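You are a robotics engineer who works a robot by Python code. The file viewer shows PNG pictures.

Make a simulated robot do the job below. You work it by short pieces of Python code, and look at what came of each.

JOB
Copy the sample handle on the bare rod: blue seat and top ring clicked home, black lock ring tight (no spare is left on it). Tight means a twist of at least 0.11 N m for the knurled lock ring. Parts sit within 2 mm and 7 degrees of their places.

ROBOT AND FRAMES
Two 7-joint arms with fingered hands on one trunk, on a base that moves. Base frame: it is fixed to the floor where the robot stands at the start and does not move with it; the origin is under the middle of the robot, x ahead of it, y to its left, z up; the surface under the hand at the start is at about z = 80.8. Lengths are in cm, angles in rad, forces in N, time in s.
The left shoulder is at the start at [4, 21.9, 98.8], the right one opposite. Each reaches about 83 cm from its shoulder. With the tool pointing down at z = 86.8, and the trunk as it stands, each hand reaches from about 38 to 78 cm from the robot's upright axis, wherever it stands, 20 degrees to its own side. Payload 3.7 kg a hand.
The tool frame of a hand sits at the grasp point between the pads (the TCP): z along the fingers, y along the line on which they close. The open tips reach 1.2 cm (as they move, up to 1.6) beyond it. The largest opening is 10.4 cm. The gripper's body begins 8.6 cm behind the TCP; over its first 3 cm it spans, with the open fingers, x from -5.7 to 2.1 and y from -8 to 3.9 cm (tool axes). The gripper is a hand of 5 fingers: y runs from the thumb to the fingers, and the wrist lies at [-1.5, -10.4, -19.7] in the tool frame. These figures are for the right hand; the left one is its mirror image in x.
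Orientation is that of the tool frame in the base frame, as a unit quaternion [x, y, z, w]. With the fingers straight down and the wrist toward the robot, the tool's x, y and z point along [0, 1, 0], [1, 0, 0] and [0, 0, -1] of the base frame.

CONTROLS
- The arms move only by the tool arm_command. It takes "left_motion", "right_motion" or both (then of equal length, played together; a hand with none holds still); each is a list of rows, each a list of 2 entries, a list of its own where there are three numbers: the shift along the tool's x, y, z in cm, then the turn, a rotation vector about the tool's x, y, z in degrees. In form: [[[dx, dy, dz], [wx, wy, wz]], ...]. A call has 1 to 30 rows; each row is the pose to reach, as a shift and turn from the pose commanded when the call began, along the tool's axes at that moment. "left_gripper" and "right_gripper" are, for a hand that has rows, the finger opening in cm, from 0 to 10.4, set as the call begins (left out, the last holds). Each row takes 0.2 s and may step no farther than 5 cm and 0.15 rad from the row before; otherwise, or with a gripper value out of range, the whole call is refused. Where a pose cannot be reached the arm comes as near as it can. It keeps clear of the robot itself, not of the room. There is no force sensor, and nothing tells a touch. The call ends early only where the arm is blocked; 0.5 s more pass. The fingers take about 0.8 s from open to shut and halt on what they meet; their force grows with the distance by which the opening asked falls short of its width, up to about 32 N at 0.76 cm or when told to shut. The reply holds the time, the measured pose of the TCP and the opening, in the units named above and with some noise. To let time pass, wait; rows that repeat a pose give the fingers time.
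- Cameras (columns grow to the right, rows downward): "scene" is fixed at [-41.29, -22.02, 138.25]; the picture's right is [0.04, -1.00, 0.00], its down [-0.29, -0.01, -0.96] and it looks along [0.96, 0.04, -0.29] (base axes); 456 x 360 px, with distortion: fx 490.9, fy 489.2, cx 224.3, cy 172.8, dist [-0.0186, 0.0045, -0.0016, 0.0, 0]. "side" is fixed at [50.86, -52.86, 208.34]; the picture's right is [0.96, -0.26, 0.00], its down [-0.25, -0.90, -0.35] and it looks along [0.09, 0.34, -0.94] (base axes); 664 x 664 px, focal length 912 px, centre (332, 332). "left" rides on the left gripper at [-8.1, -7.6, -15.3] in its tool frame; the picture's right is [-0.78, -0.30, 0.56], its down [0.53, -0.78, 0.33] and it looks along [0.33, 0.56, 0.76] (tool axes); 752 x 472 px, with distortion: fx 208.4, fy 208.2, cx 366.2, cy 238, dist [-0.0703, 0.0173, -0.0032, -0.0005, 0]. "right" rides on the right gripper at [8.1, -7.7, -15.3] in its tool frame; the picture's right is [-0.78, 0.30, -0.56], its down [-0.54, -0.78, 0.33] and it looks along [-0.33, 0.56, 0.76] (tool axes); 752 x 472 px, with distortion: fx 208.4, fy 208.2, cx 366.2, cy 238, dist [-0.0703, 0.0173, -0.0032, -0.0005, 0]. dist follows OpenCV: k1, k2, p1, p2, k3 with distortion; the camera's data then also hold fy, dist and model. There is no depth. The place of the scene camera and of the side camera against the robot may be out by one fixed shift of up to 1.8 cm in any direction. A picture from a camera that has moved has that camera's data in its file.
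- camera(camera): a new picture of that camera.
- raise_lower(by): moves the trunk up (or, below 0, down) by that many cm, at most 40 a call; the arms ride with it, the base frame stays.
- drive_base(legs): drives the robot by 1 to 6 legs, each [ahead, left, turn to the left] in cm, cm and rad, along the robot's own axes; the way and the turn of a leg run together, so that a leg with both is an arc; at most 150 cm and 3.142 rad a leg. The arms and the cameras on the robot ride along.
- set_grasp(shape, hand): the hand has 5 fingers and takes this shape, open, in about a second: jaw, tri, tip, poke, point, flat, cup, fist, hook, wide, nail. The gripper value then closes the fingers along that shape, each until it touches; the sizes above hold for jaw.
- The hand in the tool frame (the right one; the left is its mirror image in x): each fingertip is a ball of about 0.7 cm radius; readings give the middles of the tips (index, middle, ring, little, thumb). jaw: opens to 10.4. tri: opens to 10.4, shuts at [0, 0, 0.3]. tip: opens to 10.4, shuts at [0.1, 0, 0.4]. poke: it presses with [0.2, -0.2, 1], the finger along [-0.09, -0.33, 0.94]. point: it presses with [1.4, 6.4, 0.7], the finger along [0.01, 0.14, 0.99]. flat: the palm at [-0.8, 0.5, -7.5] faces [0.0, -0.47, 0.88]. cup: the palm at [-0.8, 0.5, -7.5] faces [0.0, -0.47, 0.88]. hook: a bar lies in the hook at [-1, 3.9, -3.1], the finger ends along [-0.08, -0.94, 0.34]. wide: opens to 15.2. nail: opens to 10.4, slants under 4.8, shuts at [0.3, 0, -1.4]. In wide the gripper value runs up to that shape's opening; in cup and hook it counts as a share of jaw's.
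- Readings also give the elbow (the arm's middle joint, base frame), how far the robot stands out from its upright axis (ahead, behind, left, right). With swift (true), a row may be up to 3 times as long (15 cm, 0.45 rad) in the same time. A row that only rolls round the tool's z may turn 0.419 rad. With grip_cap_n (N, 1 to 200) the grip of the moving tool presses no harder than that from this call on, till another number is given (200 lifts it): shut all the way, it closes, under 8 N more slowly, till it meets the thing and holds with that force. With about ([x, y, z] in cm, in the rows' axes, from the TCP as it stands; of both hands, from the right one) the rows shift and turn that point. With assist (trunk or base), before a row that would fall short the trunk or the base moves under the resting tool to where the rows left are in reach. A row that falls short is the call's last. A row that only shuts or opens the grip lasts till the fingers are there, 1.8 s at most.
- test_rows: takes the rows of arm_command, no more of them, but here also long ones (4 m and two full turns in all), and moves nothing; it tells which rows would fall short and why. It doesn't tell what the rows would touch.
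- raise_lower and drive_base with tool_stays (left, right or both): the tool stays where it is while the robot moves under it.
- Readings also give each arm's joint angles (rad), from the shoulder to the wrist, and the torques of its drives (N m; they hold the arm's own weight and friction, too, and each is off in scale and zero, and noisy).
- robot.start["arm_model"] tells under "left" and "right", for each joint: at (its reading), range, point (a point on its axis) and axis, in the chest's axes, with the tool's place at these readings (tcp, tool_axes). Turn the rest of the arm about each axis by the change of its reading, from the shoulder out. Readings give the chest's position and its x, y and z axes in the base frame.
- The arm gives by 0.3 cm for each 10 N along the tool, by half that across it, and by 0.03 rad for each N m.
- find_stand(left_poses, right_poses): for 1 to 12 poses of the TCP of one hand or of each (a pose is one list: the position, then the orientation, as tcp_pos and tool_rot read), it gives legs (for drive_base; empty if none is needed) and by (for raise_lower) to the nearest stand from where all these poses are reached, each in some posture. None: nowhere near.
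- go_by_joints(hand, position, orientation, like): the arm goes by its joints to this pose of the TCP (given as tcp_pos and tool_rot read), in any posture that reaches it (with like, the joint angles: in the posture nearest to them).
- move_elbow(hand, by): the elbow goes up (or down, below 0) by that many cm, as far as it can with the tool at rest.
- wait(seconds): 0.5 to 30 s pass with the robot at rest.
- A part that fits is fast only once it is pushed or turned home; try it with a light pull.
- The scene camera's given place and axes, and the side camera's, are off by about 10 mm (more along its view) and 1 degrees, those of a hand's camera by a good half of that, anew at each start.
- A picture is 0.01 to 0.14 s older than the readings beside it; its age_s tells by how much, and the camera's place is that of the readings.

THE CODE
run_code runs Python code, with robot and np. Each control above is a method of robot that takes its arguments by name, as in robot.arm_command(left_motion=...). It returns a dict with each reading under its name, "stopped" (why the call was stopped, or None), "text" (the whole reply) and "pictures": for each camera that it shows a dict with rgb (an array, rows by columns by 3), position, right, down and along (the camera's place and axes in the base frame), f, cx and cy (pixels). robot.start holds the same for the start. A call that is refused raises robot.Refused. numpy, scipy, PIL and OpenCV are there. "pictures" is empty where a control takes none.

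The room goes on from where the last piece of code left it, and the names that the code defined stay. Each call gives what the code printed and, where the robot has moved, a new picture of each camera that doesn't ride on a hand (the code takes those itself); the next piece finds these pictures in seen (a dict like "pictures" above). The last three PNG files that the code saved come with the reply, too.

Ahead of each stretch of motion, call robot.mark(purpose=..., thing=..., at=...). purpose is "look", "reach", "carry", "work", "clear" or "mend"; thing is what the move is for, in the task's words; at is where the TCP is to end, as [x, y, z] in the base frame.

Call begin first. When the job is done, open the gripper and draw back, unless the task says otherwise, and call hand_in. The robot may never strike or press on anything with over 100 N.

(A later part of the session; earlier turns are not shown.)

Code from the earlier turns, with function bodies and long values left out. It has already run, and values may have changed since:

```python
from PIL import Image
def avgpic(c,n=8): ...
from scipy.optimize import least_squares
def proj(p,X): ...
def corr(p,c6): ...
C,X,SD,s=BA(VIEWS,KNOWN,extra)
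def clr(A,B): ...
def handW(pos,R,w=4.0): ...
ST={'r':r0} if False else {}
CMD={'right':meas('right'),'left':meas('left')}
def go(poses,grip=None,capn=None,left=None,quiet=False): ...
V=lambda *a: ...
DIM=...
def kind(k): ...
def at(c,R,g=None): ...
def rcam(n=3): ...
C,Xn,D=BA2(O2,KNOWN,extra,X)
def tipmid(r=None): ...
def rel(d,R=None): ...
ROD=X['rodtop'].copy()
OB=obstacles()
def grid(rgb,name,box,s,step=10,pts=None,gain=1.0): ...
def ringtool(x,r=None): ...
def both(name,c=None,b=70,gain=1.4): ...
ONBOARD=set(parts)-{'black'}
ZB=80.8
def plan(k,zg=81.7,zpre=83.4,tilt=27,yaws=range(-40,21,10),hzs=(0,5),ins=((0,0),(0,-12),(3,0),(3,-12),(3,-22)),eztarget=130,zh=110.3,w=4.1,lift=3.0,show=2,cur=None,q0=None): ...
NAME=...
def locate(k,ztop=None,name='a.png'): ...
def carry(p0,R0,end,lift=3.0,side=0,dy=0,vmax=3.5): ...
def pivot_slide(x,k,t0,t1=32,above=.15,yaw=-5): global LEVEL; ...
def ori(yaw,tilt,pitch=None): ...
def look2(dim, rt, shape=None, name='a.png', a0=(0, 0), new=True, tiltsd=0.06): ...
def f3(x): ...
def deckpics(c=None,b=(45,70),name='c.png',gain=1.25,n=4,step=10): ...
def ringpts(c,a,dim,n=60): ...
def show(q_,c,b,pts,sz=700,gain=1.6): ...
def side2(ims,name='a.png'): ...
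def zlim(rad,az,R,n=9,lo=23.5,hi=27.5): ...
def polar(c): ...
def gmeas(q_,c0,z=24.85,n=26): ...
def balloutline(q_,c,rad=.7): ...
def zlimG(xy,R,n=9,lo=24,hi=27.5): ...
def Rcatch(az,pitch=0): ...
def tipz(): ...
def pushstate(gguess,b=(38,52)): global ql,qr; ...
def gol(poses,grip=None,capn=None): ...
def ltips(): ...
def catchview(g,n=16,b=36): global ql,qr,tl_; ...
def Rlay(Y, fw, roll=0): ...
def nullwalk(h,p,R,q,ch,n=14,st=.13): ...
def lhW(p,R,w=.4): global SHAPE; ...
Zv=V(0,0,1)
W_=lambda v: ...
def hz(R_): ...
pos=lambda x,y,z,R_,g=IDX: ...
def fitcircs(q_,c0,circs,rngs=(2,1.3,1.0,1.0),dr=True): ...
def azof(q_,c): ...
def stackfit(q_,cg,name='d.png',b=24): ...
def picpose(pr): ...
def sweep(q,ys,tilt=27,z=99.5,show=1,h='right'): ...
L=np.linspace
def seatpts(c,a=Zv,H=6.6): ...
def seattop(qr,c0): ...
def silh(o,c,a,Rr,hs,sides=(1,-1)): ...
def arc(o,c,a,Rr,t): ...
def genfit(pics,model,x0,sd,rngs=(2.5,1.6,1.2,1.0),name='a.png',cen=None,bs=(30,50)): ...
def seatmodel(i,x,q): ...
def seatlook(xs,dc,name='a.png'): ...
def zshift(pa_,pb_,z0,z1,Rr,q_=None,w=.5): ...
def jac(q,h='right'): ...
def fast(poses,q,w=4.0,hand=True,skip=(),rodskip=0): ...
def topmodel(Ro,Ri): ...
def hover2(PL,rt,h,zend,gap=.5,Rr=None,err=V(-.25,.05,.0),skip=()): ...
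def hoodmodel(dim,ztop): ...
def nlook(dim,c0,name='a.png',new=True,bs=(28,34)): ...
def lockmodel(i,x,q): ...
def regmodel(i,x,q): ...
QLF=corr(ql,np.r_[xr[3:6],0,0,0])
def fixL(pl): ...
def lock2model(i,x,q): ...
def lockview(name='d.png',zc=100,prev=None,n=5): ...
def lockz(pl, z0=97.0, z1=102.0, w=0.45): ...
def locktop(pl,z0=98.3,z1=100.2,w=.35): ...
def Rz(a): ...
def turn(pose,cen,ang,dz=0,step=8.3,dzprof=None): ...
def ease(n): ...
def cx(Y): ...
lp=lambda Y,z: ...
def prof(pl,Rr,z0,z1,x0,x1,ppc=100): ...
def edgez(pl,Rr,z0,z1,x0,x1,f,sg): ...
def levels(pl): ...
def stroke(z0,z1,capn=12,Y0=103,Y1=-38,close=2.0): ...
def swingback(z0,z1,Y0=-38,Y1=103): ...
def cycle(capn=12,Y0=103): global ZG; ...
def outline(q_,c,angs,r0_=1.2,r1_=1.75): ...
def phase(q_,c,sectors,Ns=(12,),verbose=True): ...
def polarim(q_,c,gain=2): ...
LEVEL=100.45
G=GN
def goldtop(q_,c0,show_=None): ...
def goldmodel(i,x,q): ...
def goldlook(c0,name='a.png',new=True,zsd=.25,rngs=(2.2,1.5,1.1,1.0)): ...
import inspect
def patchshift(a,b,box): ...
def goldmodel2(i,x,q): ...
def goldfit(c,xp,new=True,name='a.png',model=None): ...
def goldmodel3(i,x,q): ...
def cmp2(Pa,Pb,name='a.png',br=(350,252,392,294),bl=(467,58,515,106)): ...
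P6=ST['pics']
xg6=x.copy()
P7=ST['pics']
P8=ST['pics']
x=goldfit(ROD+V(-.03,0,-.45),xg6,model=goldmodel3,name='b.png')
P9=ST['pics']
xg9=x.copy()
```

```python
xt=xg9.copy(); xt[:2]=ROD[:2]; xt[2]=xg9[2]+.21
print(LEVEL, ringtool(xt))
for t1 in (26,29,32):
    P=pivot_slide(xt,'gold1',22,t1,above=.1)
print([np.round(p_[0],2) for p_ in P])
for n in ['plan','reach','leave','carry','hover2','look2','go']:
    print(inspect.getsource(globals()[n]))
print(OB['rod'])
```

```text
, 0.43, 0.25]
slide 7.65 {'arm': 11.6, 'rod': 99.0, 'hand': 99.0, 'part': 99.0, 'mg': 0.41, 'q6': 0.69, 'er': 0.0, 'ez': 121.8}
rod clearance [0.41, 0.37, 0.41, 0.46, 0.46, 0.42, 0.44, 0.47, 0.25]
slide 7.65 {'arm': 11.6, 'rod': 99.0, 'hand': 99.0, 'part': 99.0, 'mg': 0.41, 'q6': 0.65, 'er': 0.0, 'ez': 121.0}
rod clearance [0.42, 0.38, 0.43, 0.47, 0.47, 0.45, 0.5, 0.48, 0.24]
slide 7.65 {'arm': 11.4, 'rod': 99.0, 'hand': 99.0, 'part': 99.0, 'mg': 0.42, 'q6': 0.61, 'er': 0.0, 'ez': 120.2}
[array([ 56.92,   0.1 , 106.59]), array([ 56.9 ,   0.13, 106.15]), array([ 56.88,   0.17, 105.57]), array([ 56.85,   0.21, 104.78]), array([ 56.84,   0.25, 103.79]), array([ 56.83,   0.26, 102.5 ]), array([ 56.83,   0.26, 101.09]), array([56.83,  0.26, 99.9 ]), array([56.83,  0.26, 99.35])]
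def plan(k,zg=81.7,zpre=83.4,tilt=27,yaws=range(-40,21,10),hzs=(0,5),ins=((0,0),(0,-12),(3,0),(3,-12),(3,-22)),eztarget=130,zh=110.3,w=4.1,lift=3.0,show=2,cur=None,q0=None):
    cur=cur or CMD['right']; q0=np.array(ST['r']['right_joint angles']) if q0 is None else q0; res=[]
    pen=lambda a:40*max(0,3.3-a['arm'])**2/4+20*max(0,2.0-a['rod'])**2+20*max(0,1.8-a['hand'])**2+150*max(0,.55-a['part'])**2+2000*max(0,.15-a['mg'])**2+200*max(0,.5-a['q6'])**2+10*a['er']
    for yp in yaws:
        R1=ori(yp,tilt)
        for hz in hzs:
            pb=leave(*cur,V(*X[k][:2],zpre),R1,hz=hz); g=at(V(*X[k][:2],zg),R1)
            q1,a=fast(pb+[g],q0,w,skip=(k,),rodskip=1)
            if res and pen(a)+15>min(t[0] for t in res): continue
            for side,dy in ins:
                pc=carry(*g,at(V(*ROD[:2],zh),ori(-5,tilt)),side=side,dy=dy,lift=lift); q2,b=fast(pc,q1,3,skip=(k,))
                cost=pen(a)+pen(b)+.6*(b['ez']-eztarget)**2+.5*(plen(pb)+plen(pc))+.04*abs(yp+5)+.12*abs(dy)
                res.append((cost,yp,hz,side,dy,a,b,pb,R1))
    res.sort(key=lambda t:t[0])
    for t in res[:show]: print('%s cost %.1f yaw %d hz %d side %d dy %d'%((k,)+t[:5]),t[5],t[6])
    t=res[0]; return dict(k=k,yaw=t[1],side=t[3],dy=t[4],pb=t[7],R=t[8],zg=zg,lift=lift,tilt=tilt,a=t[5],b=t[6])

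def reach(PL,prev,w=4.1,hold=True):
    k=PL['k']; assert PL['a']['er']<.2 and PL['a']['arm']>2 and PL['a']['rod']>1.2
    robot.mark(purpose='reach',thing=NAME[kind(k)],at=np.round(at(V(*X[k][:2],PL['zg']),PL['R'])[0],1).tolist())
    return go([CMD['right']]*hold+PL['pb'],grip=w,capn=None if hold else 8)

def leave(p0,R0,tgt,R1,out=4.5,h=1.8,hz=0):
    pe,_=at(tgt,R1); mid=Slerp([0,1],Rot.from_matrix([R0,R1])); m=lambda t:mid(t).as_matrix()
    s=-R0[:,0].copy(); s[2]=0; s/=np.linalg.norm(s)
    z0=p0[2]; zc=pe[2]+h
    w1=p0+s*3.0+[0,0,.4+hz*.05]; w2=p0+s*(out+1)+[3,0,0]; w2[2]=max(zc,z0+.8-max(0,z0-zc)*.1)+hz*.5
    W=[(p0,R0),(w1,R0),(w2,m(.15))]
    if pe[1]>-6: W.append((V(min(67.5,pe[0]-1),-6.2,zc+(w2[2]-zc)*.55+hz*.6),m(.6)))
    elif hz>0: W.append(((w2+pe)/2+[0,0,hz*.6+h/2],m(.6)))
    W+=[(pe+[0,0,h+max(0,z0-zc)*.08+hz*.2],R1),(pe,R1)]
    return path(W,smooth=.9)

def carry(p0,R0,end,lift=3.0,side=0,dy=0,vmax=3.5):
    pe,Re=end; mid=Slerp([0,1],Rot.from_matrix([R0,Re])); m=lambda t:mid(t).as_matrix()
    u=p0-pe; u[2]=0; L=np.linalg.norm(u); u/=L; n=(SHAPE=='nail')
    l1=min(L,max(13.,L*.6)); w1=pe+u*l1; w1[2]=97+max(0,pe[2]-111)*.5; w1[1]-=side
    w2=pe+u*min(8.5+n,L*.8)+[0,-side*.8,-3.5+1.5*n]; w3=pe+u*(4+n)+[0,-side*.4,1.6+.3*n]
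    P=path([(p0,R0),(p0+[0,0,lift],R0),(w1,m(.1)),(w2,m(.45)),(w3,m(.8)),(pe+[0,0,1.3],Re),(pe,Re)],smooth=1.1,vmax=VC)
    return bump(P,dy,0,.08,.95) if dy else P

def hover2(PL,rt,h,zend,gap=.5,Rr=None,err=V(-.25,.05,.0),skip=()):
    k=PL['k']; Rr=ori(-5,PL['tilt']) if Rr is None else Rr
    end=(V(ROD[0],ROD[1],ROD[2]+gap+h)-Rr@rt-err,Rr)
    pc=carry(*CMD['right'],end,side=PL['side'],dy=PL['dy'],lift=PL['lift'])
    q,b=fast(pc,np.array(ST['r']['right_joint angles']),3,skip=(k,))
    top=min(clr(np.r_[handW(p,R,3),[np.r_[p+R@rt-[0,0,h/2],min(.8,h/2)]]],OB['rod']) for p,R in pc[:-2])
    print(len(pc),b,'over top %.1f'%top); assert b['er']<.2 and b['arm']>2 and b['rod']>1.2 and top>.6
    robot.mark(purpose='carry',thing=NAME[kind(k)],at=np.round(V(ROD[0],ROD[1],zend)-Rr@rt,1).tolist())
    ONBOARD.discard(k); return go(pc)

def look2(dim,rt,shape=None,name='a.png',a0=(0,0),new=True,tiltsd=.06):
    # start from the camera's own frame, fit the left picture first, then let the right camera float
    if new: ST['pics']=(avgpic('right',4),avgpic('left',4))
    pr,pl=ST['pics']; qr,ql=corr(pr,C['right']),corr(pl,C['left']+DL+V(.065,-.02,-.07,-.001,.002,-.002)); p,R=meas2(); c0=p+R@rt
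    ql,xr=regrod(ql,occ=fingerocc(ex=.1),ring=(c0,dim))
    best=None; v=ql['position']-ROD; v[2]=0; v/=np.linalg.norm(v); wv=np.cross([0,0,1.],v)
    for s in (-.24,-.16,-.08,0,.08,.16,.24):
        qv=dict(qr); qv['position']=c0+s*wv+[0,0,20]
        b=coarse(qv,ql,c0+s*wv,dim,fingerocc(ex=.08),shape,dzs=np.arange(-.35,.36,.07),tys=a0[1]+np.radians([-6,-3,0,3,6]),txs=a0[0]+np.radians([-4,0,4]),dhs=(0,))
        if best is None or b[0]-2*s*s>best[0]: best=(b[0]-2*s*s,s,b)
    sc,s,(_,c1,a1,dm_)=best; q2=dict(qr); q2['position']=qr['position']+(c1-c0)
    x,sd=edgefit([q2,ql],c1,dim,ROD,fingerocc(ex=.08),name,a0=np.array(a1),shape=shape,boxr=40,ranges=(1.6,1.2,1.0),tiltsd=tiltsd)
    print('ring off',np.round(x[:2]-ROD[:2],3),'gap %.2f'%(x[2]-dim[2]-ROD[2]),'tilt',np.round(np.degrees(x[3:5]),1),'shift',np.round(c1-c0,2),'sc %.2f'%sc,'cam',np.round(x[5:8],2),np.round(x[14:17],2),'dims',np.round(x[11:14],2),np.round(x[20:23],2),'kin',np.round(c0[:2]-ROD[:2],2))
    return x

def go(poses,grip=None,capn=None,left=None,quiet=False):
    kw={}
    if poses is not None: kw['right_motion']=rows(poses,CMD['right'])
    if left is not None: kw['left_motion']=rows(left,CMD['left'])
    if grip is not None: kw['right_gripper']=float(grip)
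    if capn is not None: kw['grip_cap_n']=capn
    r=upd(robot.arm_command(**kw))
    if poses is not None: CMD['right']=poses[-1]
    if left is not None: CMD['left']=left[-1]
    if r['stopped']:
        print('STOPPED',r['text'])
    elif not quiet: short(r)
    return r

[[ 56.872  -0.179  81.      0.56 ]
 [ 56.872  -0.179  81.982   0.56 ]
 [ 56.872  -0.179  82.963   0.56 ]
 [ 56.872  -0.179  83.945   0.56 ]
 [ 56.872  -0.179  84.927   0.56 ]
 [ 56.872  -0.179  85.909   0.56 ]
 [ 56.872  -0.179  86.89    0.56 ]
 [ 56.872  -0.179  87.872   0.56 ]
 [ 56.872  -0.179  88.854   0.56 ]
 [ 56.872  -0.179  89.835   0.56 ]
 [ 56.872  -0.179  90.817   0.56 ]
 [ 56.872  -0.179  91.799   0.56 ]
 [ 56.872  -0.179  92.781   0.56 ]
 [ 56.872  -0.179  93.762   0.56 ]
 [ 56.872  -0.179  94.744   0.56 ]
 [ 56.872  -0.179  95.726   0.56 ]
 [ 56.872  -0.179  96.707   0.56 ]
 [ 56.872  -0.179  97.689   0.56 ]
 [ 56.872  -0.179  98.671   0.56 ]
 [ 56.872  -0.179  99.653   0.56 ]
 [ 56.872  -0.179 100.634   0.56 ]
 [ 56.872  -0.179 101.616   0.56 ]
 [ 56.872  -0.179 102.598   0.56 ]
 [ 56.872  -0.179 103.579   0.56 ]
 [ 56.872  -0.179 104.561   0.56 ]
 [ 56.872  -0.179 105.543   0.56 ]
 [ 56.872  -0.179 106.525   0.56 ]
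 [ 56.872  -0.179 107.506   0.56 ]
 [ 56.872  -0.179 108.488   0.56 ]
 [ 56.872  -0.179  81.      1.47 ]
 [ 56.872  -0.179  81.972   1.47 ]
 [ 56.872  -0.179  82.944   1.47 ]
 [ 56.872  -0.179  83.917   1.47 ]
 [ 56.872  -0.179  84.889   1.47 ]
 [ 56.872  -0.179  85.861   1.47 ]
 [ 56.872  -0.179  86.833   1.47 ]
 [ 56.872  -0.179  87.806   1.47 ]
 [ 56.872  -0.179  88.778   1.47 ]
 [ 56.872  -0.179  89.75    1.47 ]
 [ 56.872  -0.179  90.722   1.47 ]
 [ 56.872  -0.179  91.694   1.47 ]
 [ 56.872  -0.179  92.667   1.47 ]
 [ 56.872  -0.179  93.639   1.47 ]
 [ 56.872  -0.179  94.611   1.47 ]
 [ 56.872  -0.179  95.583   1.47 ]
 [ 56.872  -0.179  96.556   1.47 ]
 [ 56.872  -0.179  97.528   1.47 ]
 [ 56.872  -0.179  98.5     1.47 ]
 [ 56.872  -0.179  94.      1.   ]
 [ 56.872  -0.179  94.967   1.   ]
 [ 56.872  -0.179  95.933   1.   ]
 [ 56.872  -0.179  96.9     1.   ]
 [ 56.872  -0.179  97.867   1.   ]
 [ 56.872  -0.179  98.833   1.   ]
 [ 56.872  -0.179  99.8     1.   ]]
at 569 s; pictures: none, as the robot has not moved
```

```python
P=pivot_slide(xt,'gold1',22,28,above=.08)
z0_=CMD['right'][0][2]
P=[(p_+V(-.10,-.01,0)*min(1,(z0_-p_[2])/6),R_) for p_,R_ in P]
robot.mark(purpose='carry',thing='gold ring',at=np.round(P[-1][0],1).tolist())
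r=go(P); both('c.png',b=50); print(r['right_fingertips'])
```

```text
rod clearance [0.41, 0.36, 0.41, 0.45, 0.46, 0.41, 0.43, 0.46, 0.24]
slide 7.67 {'arm': 11.6, 'rod': 99.0, 'hand': 99.0, 'part': 99.0, 'mg': 0.41, 'q6': 0.66, 'er': 0.0, 'ez': 121.2}
t 571.4 stop None tcp [56.75  0.07 99.47] err [-0.029 -0.087  0.177] rot [-0.03 -0.17  0.06] w 2.18 elbow [45.95, -42.27, 121.61] chest z 112.22
   q [1.951, 0.639, -1.862, 2.121, 1.374, -0.658, 1.333] tq [11.98, -2.55, 5.57, 0.24, 0.05, 0.73, -0.06] tips [0.33, 1.8, -1.4] [0.2, -1.98, -1.48]
[[0.33, 1.8, -1.4], [-0.93, -0.41, -5.01], [-2.5, -0.72, -5.79], [-3.62, -0.72, -6.47], [0.2, -1.98, -1.48]]
at 572 s; pictures: scene, side, c.png
```

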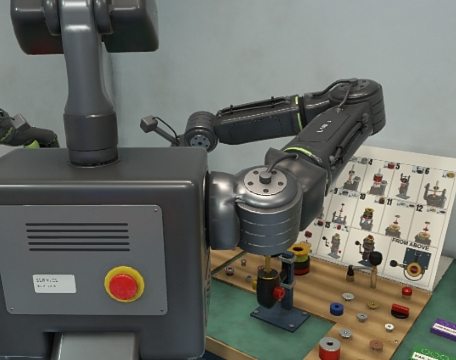

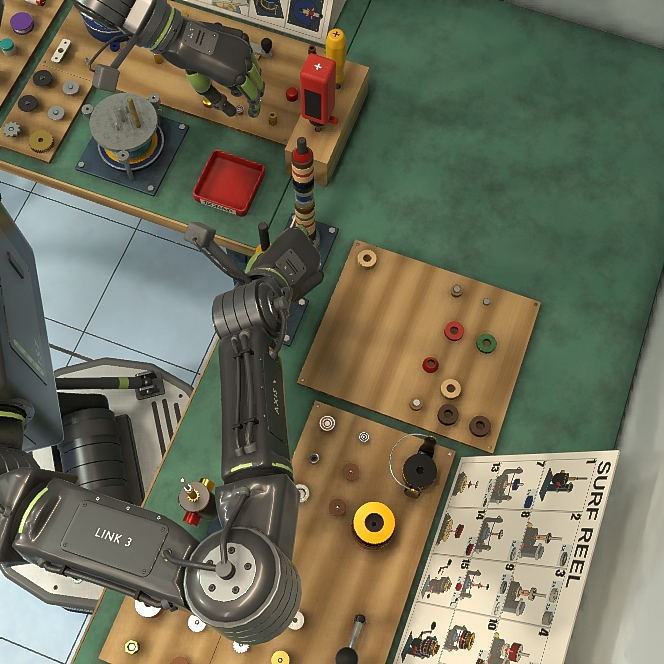

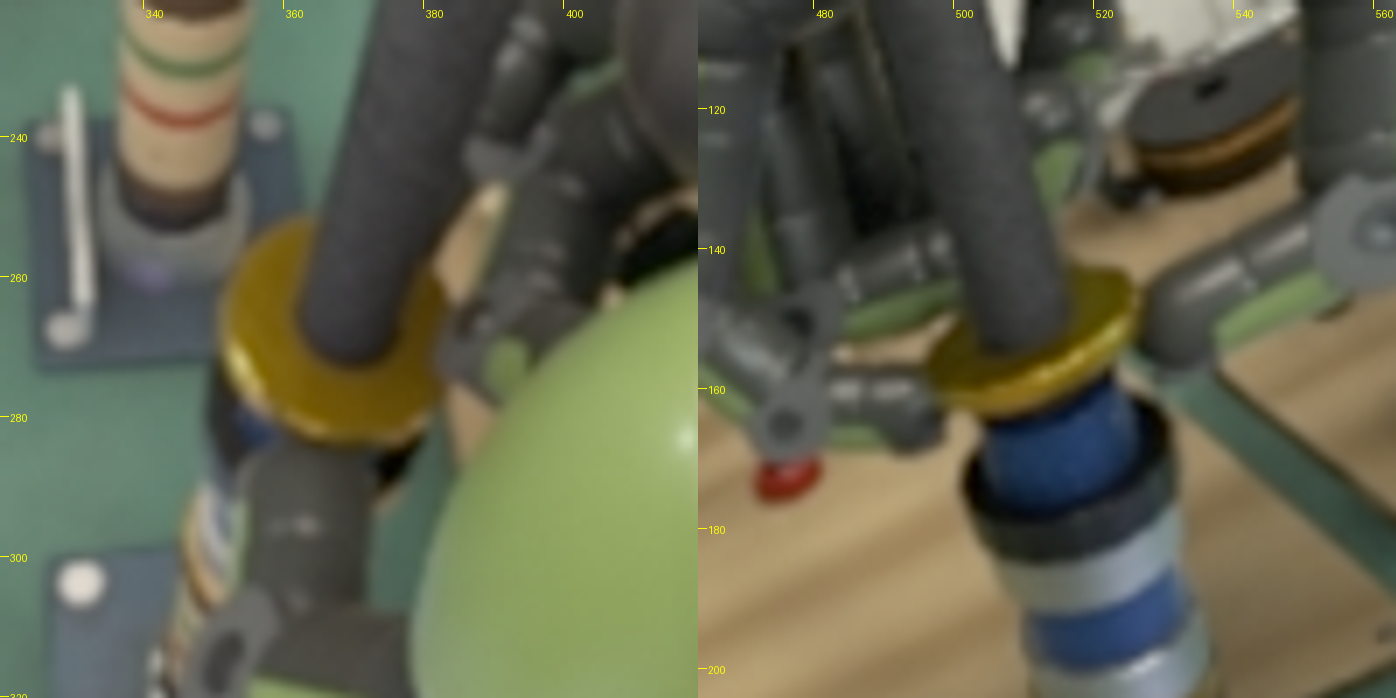

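```python
for z in (100.45,100.6,100.8,101.0,101.2): print(z,proj(QLF,V(*ROD[:2],z)))
LEVEL=100.76
src=inspect.getsource(plan).replace("def plan(k,","def plan(k,yr=28,").replace("ori(-5,tilt)","ori(yr,tilt)").replace("abs(yp+5)","abs(yp-yr)").replace("tilt=tilt,a=","yr=yr,tilt=tilt,a=")
exec(src)
print(ONBOARD, {k:np.round(X[k],2) for k in ONBOARD}, DIM, NAME)
```

```text
100.45 [[512.701 159.12 ]]
100.6 [[512.412 158.067]]
100.8 [[512.022 156.65 ]]
101.0 [[511.628 155.218]]
101.2 [[511.228 153.77 ]]
{'cone', 'corkA', 'brown3', 'corkF', 'bolt9', 'green2', 'brown4', 'bear1', 'red1', 'bear2'} {'cone': array([ 76.86, -14.09,  81.69]), 'corkA': array([72.62,  4.62, 81.82]), 'brown3': array([ 77.21, -22.07,  81.87]), 'corkF': array([ 78.54, -18.5 ,  81.84]), 'bolt9': array([88.3, -6.5, 81.6]), 'green2': array([ 86.12, -13.01,  81.37]), 'brown4': array([ 81.17, -24.89,  81.88]), 'bear1': array([ 60.11, -19.06,  82.09]), 'red1': array([82.06, -9.93, 81.37]), 'bear2': array([ 64.61, -22.23,  81.84])} {'black': (1.6, 0.64, 1.05), 'brown': (1.45, 0.63, 1.25), 'cork': (1.45, 0.63, 1.24), 'red': (1.47, 0.63, 0.7), 'green': (1.47, 0.63, 0.7), 'gold': (1.47, 0.63, 0.42), 'silver': (1.35, 1.02, 1.2), 'lock': (1.49, 1.03, 0.9), 'cone': (1.15, 0.6, 1.1), 'bolt': (0.55, 0.001, 0.3), 'seat': (1.3, 0.6, 6.8), 'bear': (1.15, 0.3, 0.6), 'pair': (1.43, 0.62, 1.65)} {'brown': 'brown ring', 'cork': 'cork ring', 'red': 'red ring', 'green': 'green ring', 'gold': 'gold ring', 'seat': 'blue seat', 'silver': 'silver hood', 'lock': 'black lock ring', 'cone': 'top ring', 'black': 'black butt ring', 'pair': 'brown ring and gold ring'}
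at 572 s; pictures: none, as the robot has not moved
```

```python
import time; t=time.time()
PL=plan('corkA',yr=25,zg=81.65,zpre=83.4,tilt=24,yaws=range(0,41,10),hzs=(0,4),ins=((0,0),(3,0),(5,0),(3,-12)),eztarget=124,w=4.1,show=4)
print(time.time()-t); print([np.round(p_[0],1).tolist() for p_ in PL['pb']])
```

```text
corkA cost 42.2 yaw 10 hz 4 side 0 dy 0 {'arm': 2.7, 'rod': 2.5, 'hand': 2.2, 'part': 8.64, 'mg': 0.41, 'q6': 0.57, 'er': 0.0, 'ez': 109.8} {'arm': 3.2, 'rod': 2.5, 'hand': 2.2, 'part': 9.11, 'mg': 0.48, 'q6': 0.58, 'er': 0.0, 'ez': 126.1}
corkA cost 42.2 yaw 10 hz 4 side 3 dy -12 {'arm': 2.7, 'rod': 2.5, 'hand': 2.2, 'part': 8.64, 'mg': 0.41, 'q6': 0.57, 'er': 0.0, 'ez': 109.8} {'arm': 3.2, 'rod': 2.6, 'hand': 2.2, 'part': 9.11, 'mg': 0.48, 'q6': 0.58, 'er': 0.0, 'ez': 125.4}
corkA cost 43.0 yaw 20 hz 0 side 3 dy -12 {'arm': 2.8, 'rod': 3.2, 'hand': 3.5, 'part': 8.43, 'mg': 0.41, 'q6': 0.43, 'er': 0.0, 'ez': 109.8} {'arm': 3.3, 'rod': 2.8, 'hand': 3.7, 'part': 8.9, 'mg': 0.48, 'q6': 0.45, 'er': 0.0, 'ez': 126.1}
corkA cost 43.2 yaw 20 hz 0 side 0 dy 0 {'arm': 2.8, 'rod': 3.2, 'hand': 3.5, 'part': 8.43, 'mg': 0.41, 'q6': 0.43, 'er': 0.0, 'ez': 109.8} {'arm': 3.3, 'rod': 2.5, 'hand': 3.7, 'part': 8.9, 'mg': 0.48, 'q6': 0.45, 'er': 0.0, 'ez': 126.7}
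3.8770391941070557
[[57.3, -0.7, 99.5], [58.3, -2.3, 99.9], [60.7, -3.8, 100.3], [63.3, -5.0, 99.5], [65.7, -5.7, 97.2], [67.7, -5.6, 95.0], [68.8, -3.3, 92.9], [69.9, -0.9, 90.8], [71.0, 1.5, 88.8], [72.1, 3.9, 86.7], [72.6, 5.0, 84.6], [72.6, 5.0, 82.8], [72.6, 5.0, 82.0]]
at 572 s; pictures: none, as the robot has not moved
```

```python
k='corkA'; assert PL['a']['er']<.2 and PL['a']['arm']>2 and PL['a']['rod']>1.2
robot.mark(purpose='reach',thing='cork ring',at=np.round(at(V(*X[k][:2],PL['zg']),PL['R'])[0],1).tolist())
r=go([CMD['right']]*2+PL['pb'],grip=4.1,capn=8)
cc=locate(k); print('tipz',tipz(),tipmid())
pl=avgpic('left',4)
u=proj(QLF,V(*ROD[:2],100.5))[0].astype(int); grid(pl['rgb'],'b.png',(u[0]-40,u[1]-40,u[0]+40,u[1]+40),9,step=0,gain=1.5,pts=proj(QLF,arc(QLF['position'],V(*ROD[:2],100.6),Zv,1.45,L(-3.1,3.1,30))[0]))
```

```text
t 575.6 stop None tcp [72.43  5.04 81.93] err [-0.161  0.056 -0.044] rot [-0.06 -0.16  0.09] w 4.13 elbow [52.15, -31.11, 110.68] chest z 112.15
   q [1.548, 0.246, -1.955, 1.454, 0.929, -0.607, 1.616] tq [15.59, -0.5, 6.06, 0.38, -0.49, 0.39, -0.05] tips [0.11, 2.78, -1.41] [0.15, -2.85, -1.51]
ring [72.562  4.653 82.04 ] vs map [-0.062  0.03 ] vs tips [0.087 0.085] rms 4.2
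tipz 83.3172595428704 [72.475  4.568 83.317]
at 576 s; pictures: scene, side, a.png, b.png
```

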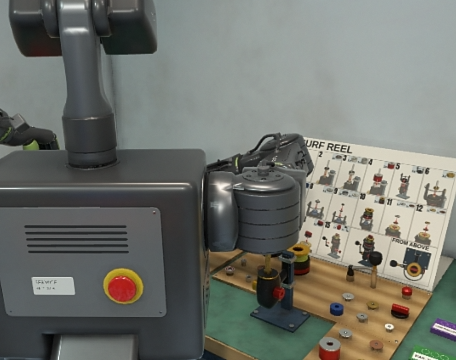

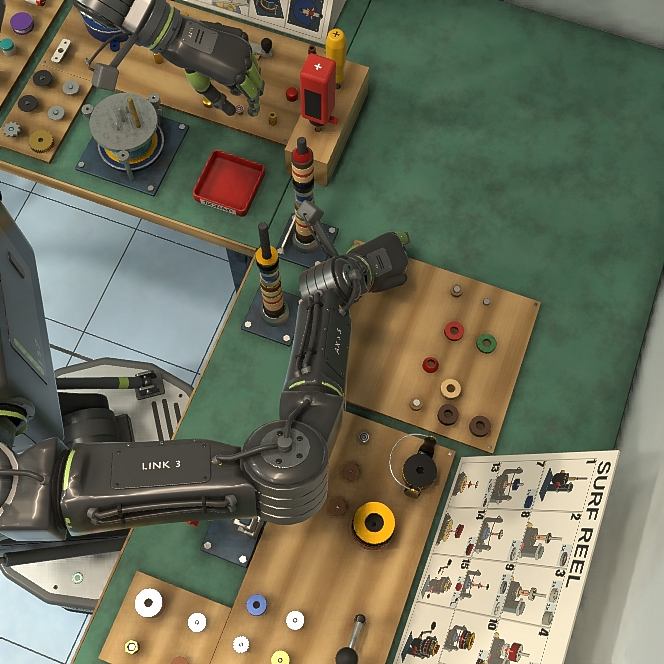

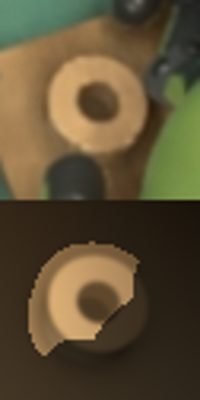

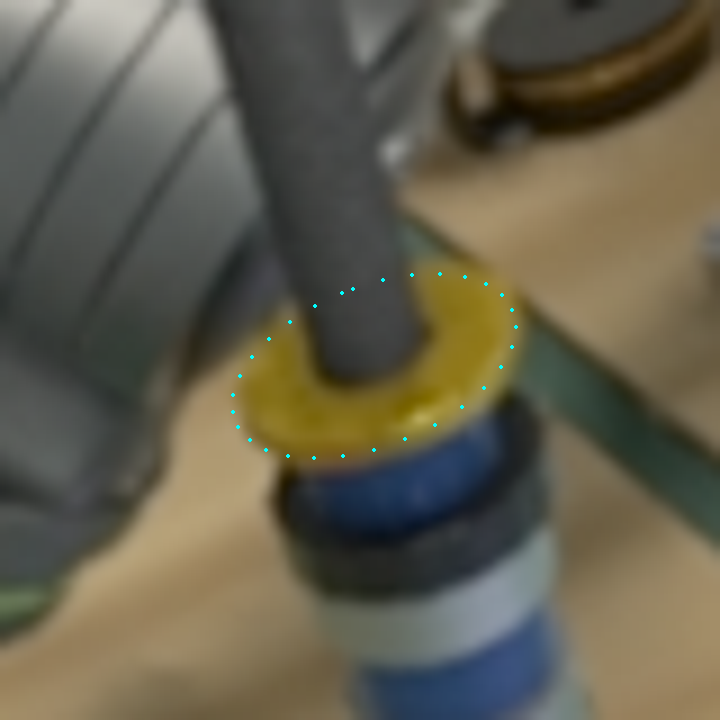

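```python
d=cc[:2]-tipmid()[:2]; dz=81.68-tipz()
r=go([rel([d[0]*.8,d[1]*.8,dz*.55]),rel([d[0],d[1],dz*.9]),rel([d[0],d[1],dz])]); print('tipz',tipz(),tipmid()[:2]-cc[:2])
grid(seen['side']['rgb'],'b.png',(40,540,120,620),8,step=0)
```

```text
t 576.5 stop None tcp [72.56  5.05 80.29] err [-0.119 -0.019 -0.046] rot [-0.13 -0.24  0.07] w 4.13 elbow [51.94, -30.33, 109.34] chest z 112.15
   q [1.508, 0.234, -1.955, 1.422, 0.895, -0.593, 1.621] tq [15.35, -1.57, 5.82, 0.3, -0.36, 0.25, 0.0] tips [0.11, 2.78, -1.41] [0.15, -2.85, -1.51]
tipz 81.67791780599887 [ 0.04  -0.073]
at 576 s; pictures: scene, side, b.png
```

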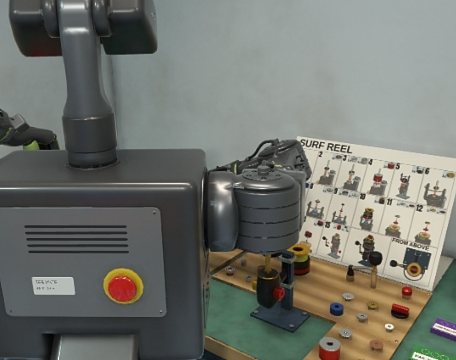

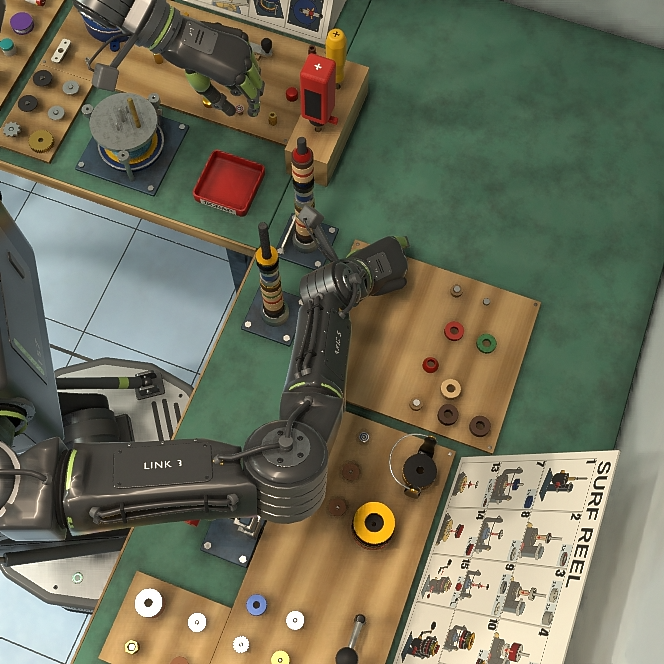

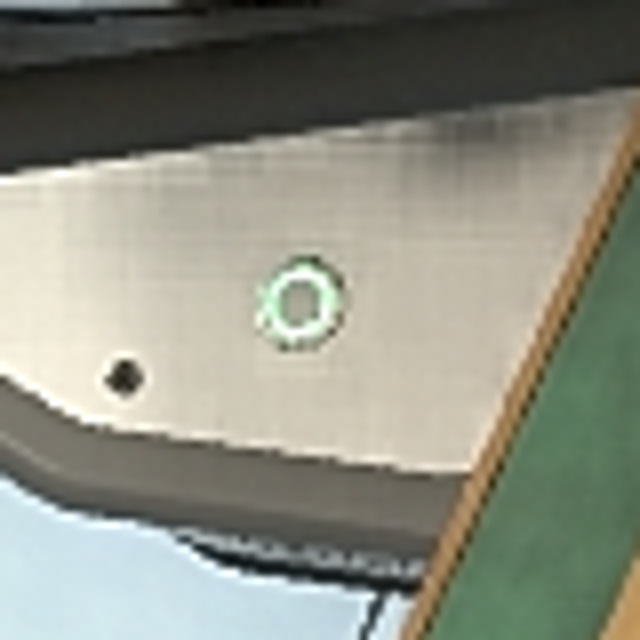

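```python
def gap():
    t=np.array(ST['r']['right_fingertips']); return float(np.linalg.norm(t[0]-t[4]))
r=go([CMD['right']]*2,grip=2.3,capn=6); print('gap',gap(),'tipz',tipz())
cc2=locate(k); rt=ringtool(cc2); print(rt, r['right_fingertips'])
grid(rcam()['rgb'],'b.png',(330,235,410,315),9,step=0,gain=1.4)
```

```text
t 578.2 stop None tcp [72.53  5.06 80.26] err [-0.149 -0.009 -0.076] rot [-0.13 -0.24  0.07] w 2.36 elbow [52.19, -30.58, 109.42] chest z 112.15
   q [1.508, 0.234, -1.955, 1.424, 0.894, -0.593, 1.621] tq [16.0, -1.04, 6.0, 0.25, -0.34, 0.24, -0.02] tips [0.17, 1.77, -1.39] [0.31, -2.07, -1.52]
gap 3.84474966675335 tipz 81.68734707935755
ring [72.595  4.673 82.04 ] vs map [-0.03  0.05] vs tips [0.153 0.002] rms 3.0
[ 0.36   0.003 -1.787] [[0.17, 1.77, -1.39], [-0.82, -0.45, -5.27], [-2.47, -0.64, -6.14], [-3.64, -0.64, -6.69], [0.31, -2.07, -1.52]]
at 578 s; pictures: scene, side, a.png, b.png
```

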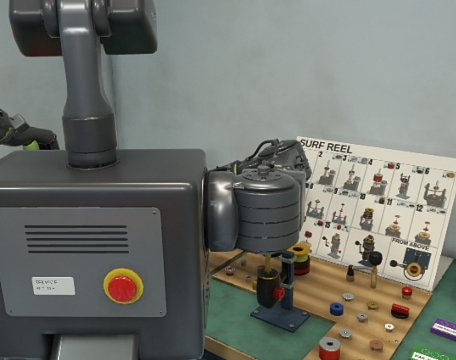

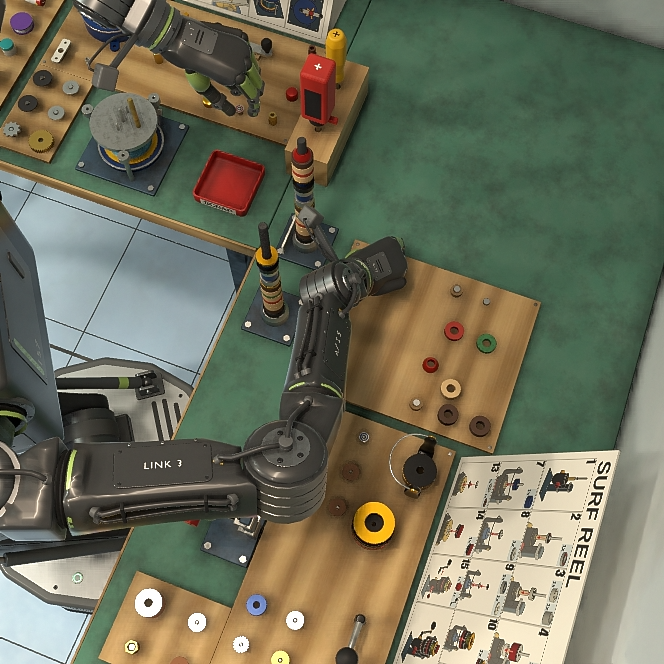

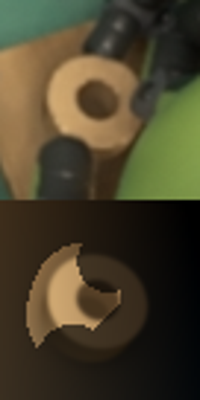

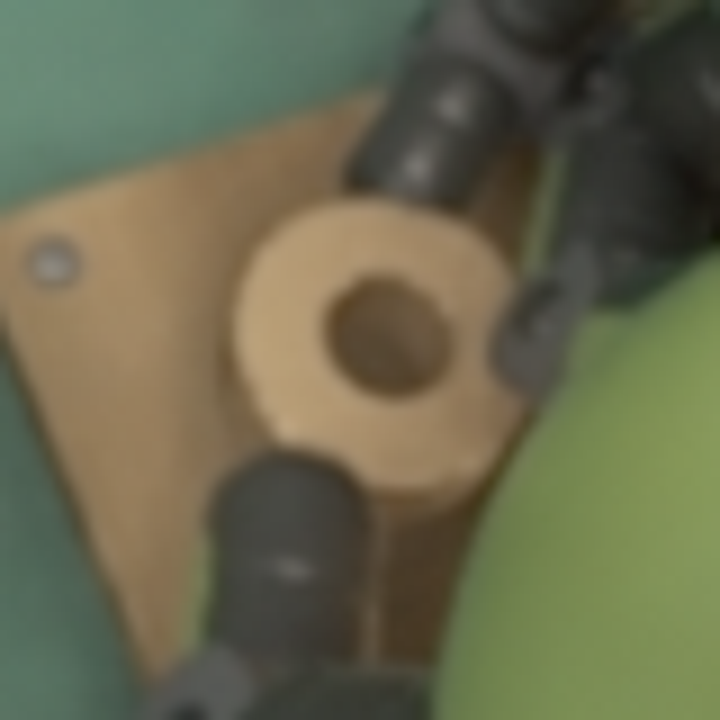

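```python
h=DIM['cork'][2]; Rr=ori(22,24)
r=hover2(PL,rt,h,LEVEL+h,gap=.45,Rr=Rr,err=V(-.22,.06,0))
print('gap',gap())
x=look2(DIM['cork'],rt)
```

```text
16 {'arm': 3.0, 'rod': 2.5, 'hand': 2.1, 'part': 9.17, 'mg': 0.47, 'q6': 0.59, 'er': 0.0, 'ez': 125.9} over top 1.8
t 581.9 stop None tcp [ 56.75   0.25 108.54] err [-0.19   0.121 -0.259] rot [-0.28 -0.16  0.06] w 2.41 elbow [44.65, -41.39, 126.01] chest z 112.3
   q [2.096, 0.602, -1.667, 2.063, 1.578, -0.935, 1.353] tq [11.39, -0.45, 5.47, -2.14, -0.52, 0.53, -0.01] tips [0.23, 1.9, -1.41] [0.19, -2.02, -1.55]
gap 3.9227031496150713
ring off [0.097 0.067] gap 0.55 tilt [-5.1 -2.1] shift [0.06 0.05 0.28] sc 1.58 cam [ 0.1  -0.    0.02] [-0.01  0.01 -0.  ] dims [0.01 0.01 0.01] [-0.02  0.01  0.01] kin [-0.08  0.14]
at 582 s; pictures: scene, side, a.png
```

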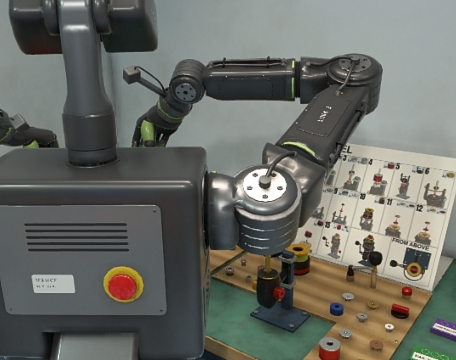

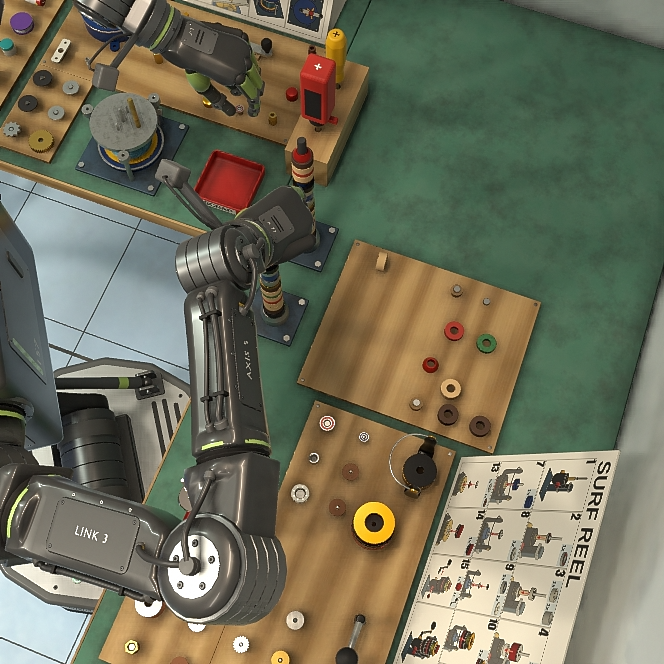

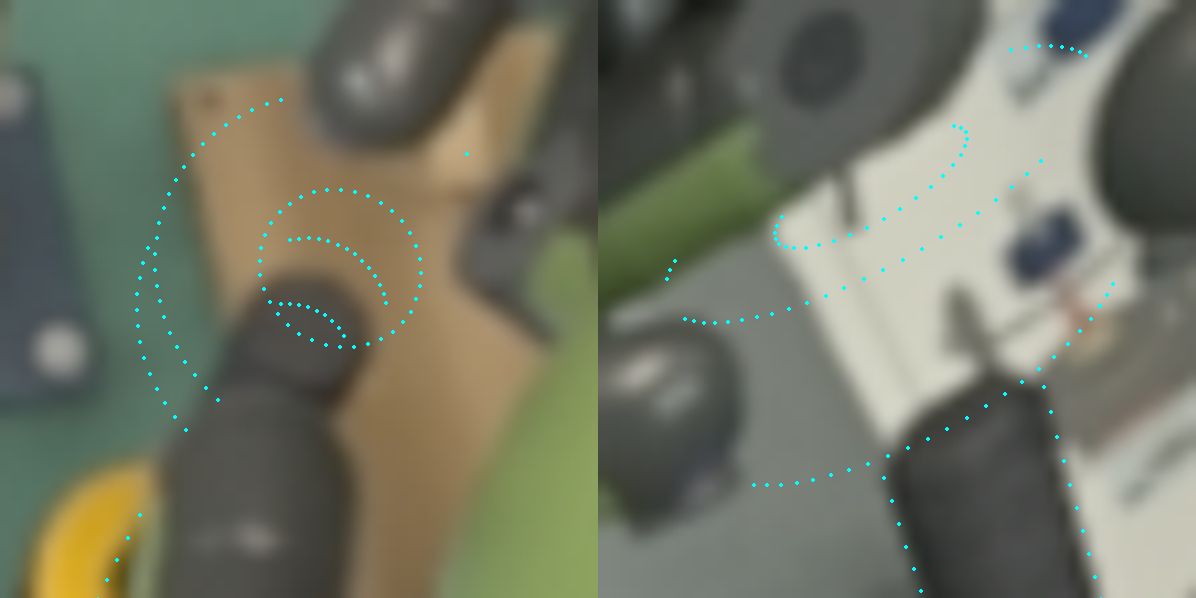

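```python
ONBOARD.add('corkA')
pr,pl=ST['pics']; ps=avgpic('side',4)
print(list(C.keys()))
a=np.asarray(grid(ps['rgb'],'a.png',(351,231,411,291),11.5,step=10,gain=1.2))[:690,:690]
u=proj(QLF,V(74.6,4.7,82.2))[0].astype(int); print(u)
b=np.asarray(grid(pl['rgb'],'a.png',(u[0]-25,u[1]-25,u[0]+25,u[1]+25),13.8,step=10,gain=1.5))[:690,:690]
Image.fromarray(np.concatenate([a,b],1)).save('a.png')
```

```text
['scene', 'side', 'left', 'right']
[435 232]
at 582 s; pictures: a.png
```

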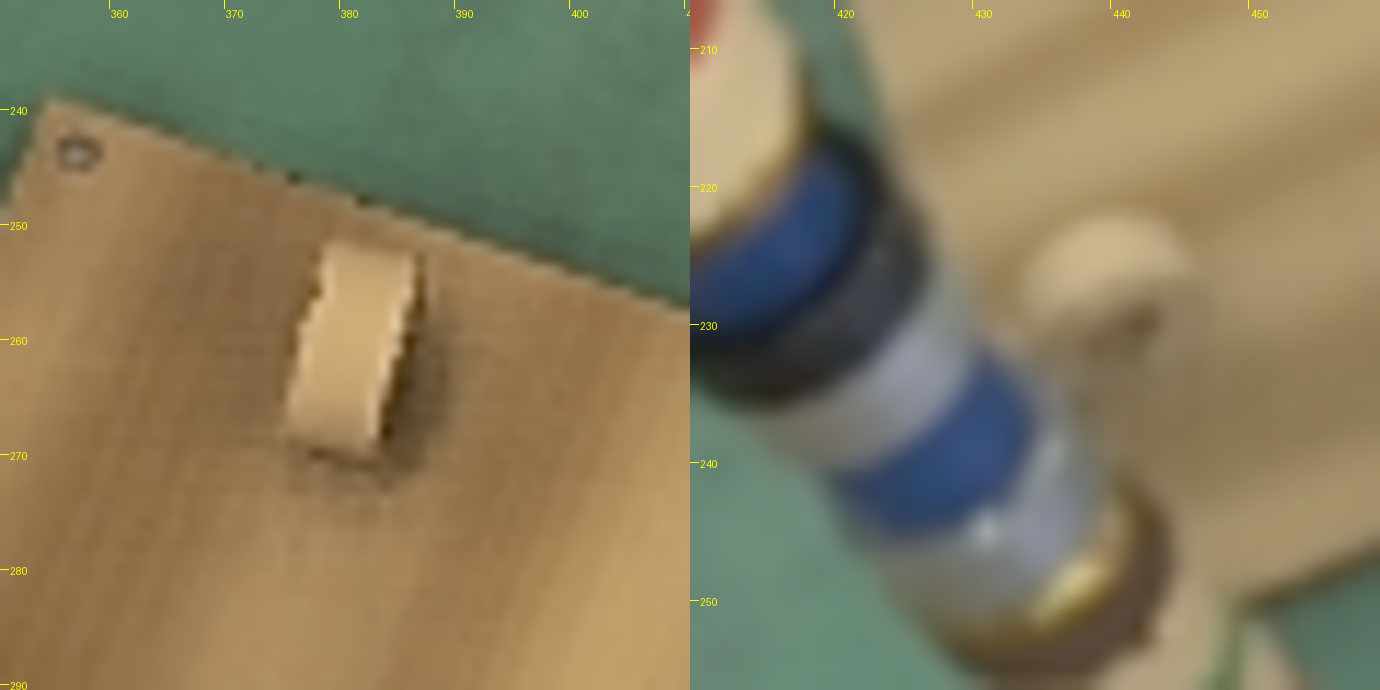

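```python
qs=corr(ps,C['side'])
def back(q,uv,z):
    s=least_squares(lambda x:proj(q,V(x[0],x[1],z))[0]-uv,[75,0]); return V(*s.x,z)
# bias of the side camera from rings that lie still
for kk,uv in (('corkF',(450.5,388)),('red1',(453.5,330)),('green2',(486.5,342.5))): print(kk,proj(qs,V(*X[kk][:2],ZB+DIM[kind(kk)][2])))
cu=back(qs,V(380.4,260.2),82.25); print(cu)
def wheel(c,az,R=1.44,h=1.26):
    a=V(np.cos(az),np.sin(az),0); t=V(-a[1],a[0],0); th=L(0,2*np.pi,28)
    return np.concatenate([c+s*h/2*a+R*(np.cos(th)[:,None]*t+np.sin(th)[:,None]*Zv) for s in(-1,1)])
W_=wheel(cu,np.radians(-22))
side2([show(qs,cu,20,W_,460,1.2),show(fixL(pl),cu,20,W_,460),show(corr(pr,C['right']),cu,20,W_,460)])
print(np.round(handW(V(0,0,0),ori(0,24),4.1)-np.r_[ori(0,24)@G,0],2)[:40])
```

```text
corkF [[449.235 387.51 ]]
red1 [[454.023 329.607]]
green2 [[486.434 341.931]]
[74.436  3.474 82.25 ]
[[ 2.78 -0.12 -0.09  0.8 ]
 [ 3.33 -0.26  0.45  0.8 ]
 [ 3.88 -0.39  0.99  0.8 ]
 [ 4.43 -0.52  1.53  0.8 ]
 [ 4.98 -0.65  2.07  0.8 ]
 [ 4.98 -0.65  2.07  1.  ]
 [ 4.55 -0.78  2.75  1.  ]
 [ 4.12 -0.91  3.44  1.  ]
 [ 3.69 -1.04  4.12  1.  ]
 [ 3.26 -1.17  4.81  1.  ]
 [ 2.83 -1.3   5.5   1.  ]
 [-2.72 -0.15 -0.04  0.85]
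 [-3.57 -0.32  0.22  0.85]
 [-4.42 -0.49  0.49  0.85]
 [-4.42 -0.49  0.49  0.95]
 [-4.35 -0.89  1.38  0.95]
 [-4.29 -1.28  2.26  0.95]
 [-4.22 -1.67  3.14  0.95]
 [-4.12 -1.88  3.6   1.7 ]
 [-3.9  -2.06  4.43  1.7 ]
 [-3.69 -2.25  5.26  1.7 ]
 [-3.47 -2.44  6.09  1.7 ]
 [ 2.73 -1.68  0.95  0.85]
 [ 1.93 -1.68  0.95  0.85]
 [ 1.13 -1.68  0.95  0.85]
 [ 0.33 -1.68  0.95  0.85]
 [ 2.53 -3.44  0.71  0.85]
 [ 1.7  -3.45  0.82  0.85]
 [ 0.86 -3.46  0.92  0.85]
 [ 0.03 -3.47  1.03  0.85]
 [ 1.83 -5.22  0.79  0.85]
 [ 1.16 -5.16  0.9   0.85]
 [ 0.5  -5.1   1.    0.85]
 [-0.17 -5.03  1.1   0.85]
 [ 2.03 -2.65  6.32  1.7 ]
 [ 1.87 -3.43  5.86  1.7 ]
 [ 1.71 -4.21  5.4   1.7 ]
 [ 1.55 -4.99  4.95  1.7 ]
 [ 1.39 -5.78  4.49  1.7 ]
 [ 1.23 -6.56  4.03  1.7 ]]
at 582 s; pictures: a.png
```

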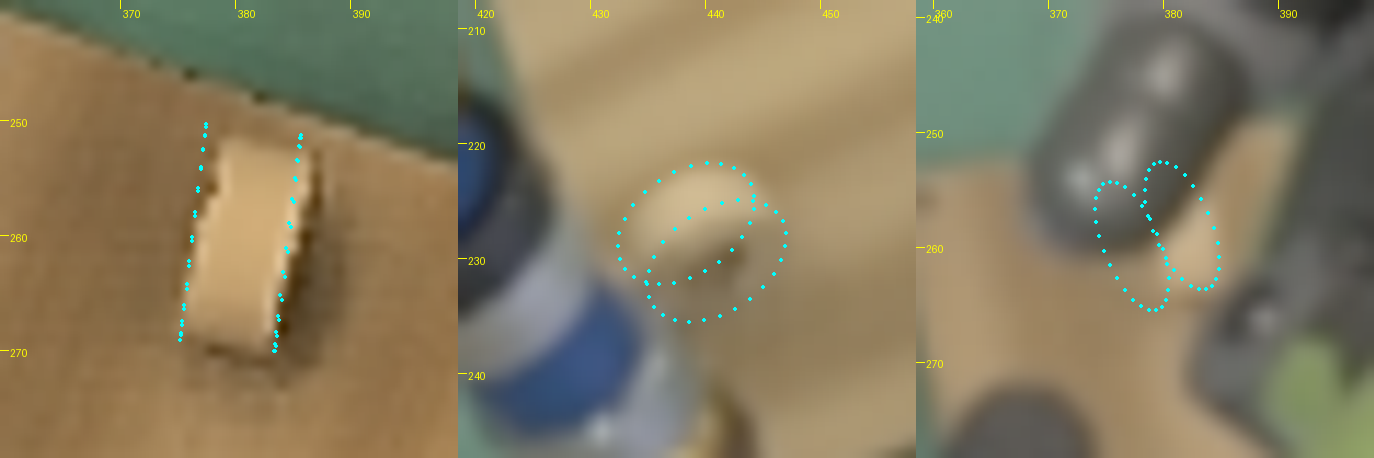

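```python
cu=V(74.5,3.42,82.25); az=np.radians(-25); ax_=V(np.cos(az),np.sin(az),0)
Rm=ori(12,20); TH=V(.15,-2.85,-1.51)
def thumbat(c,R=Rm): return (c-R@TH+V(.12,0,.04),R)
s0=cu-ax_*(.63+.6+.7); s0[2]=83.35; s1=cu+ax_*(-.63-.55+1.55); s1[2]=83.35
pc=carry(*thumbat(s0),CMD['right'],side=0,dy=0,lift=2.5)
pa=pc[::-1][1:]+[thumbat(s0)]
pa+=[thumbat(s0+(s1-s0)*t) for t in (.3,.55,.8,1)]
X['corkA']=V(*cu[:2],81.8)
q,b=fast(pa,np.array(ST['r']['right_joint angles']),4.1,skip=('corkA',)); print(len(pa),b)
print('rod',[round(float(clr(handW(p_,R_,4.1),OB['rod'])),1) for p_,R_ in pa[:6]])
Wp=np.c_[wheel(cu,az),np.zeros(56)]
print('wheel',[round(float(clr(handW(p_,R_,4.1),Wp)),1) for p_,R_ in pa[-9:]])
print([np.round(p_,1).tolist() for p_,_ in pa])
```

```text
20 {'arm': 3.2, 'rod': 2.2, 'hand': 1.6, 'part': 7.6, 'mg': 0.48, 'q6': 0.55, 'er': 0.0, 'ez': 110.6}
rod [1.9, 1.9, 2.2, 2.2, 2.8, 4.2]
wheel [6.8, 4.6, 2.0, 0.4, 0.3, -0.3, -0.4, -0.6, -0.5]
[[57.2, 0.2, 109.4], [58.2, 0.5, 110.2], [60.6, 1.1, 110.5], [63.0, 1.8, 109.6], [65.0, 2.3, 107.7], [66.5, 2.7, 105.5], [67.5, 3.0, 102.8], [68.4, 3.2, 100.1], [69.4, 3.5, 97.4], [70.5, 3.8, 94.9], [71.7, 4.2, 92.3], [73.0, 4.5, 89.8], [74.2, 4.8, 87.2], [75.3, 5.1, 84.8], [75.6, 5.2, 82.9], [75.6, 5.2, 81.9], [76.2, 4.9, 81.9], [76.7, 4.7, 81.9], [77.2, 4.4, 81.9], [77.7, 4.2, 81.9]]
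at 582 s; pictures: none, as the robot has not moved
```

```python
robot.mark(purpose='mend',thing='cork ring',at=np.round(pa[-1][0],1).tolist())
r=go(pa,grip=4.1,capn=8)
grid(rcam()['rgb'],'b.png',(320,215,430,325),7,step=10,gain=1.4)
```

```text
t 586.3 stop None tcp [77.49  4.29 81.96] err [-0.175  0.067  0.04 ] rot [ 0.14 -0.01  0.27] w 4.12 elbow [52.63, -27.94, 111.02] chest z 112.61
   q [1.543, 0.152, -1.979, 1.173, 1.236, -0.536, 1.236] tq [17.34, -0.53, 5.5, -0.3, -0.31, 0.44, 0.04] tips [0.09, 2.85, -1.36] [0.06, -2.87, -1.45]
at 586 s; pictures: scene, side, b.png
```

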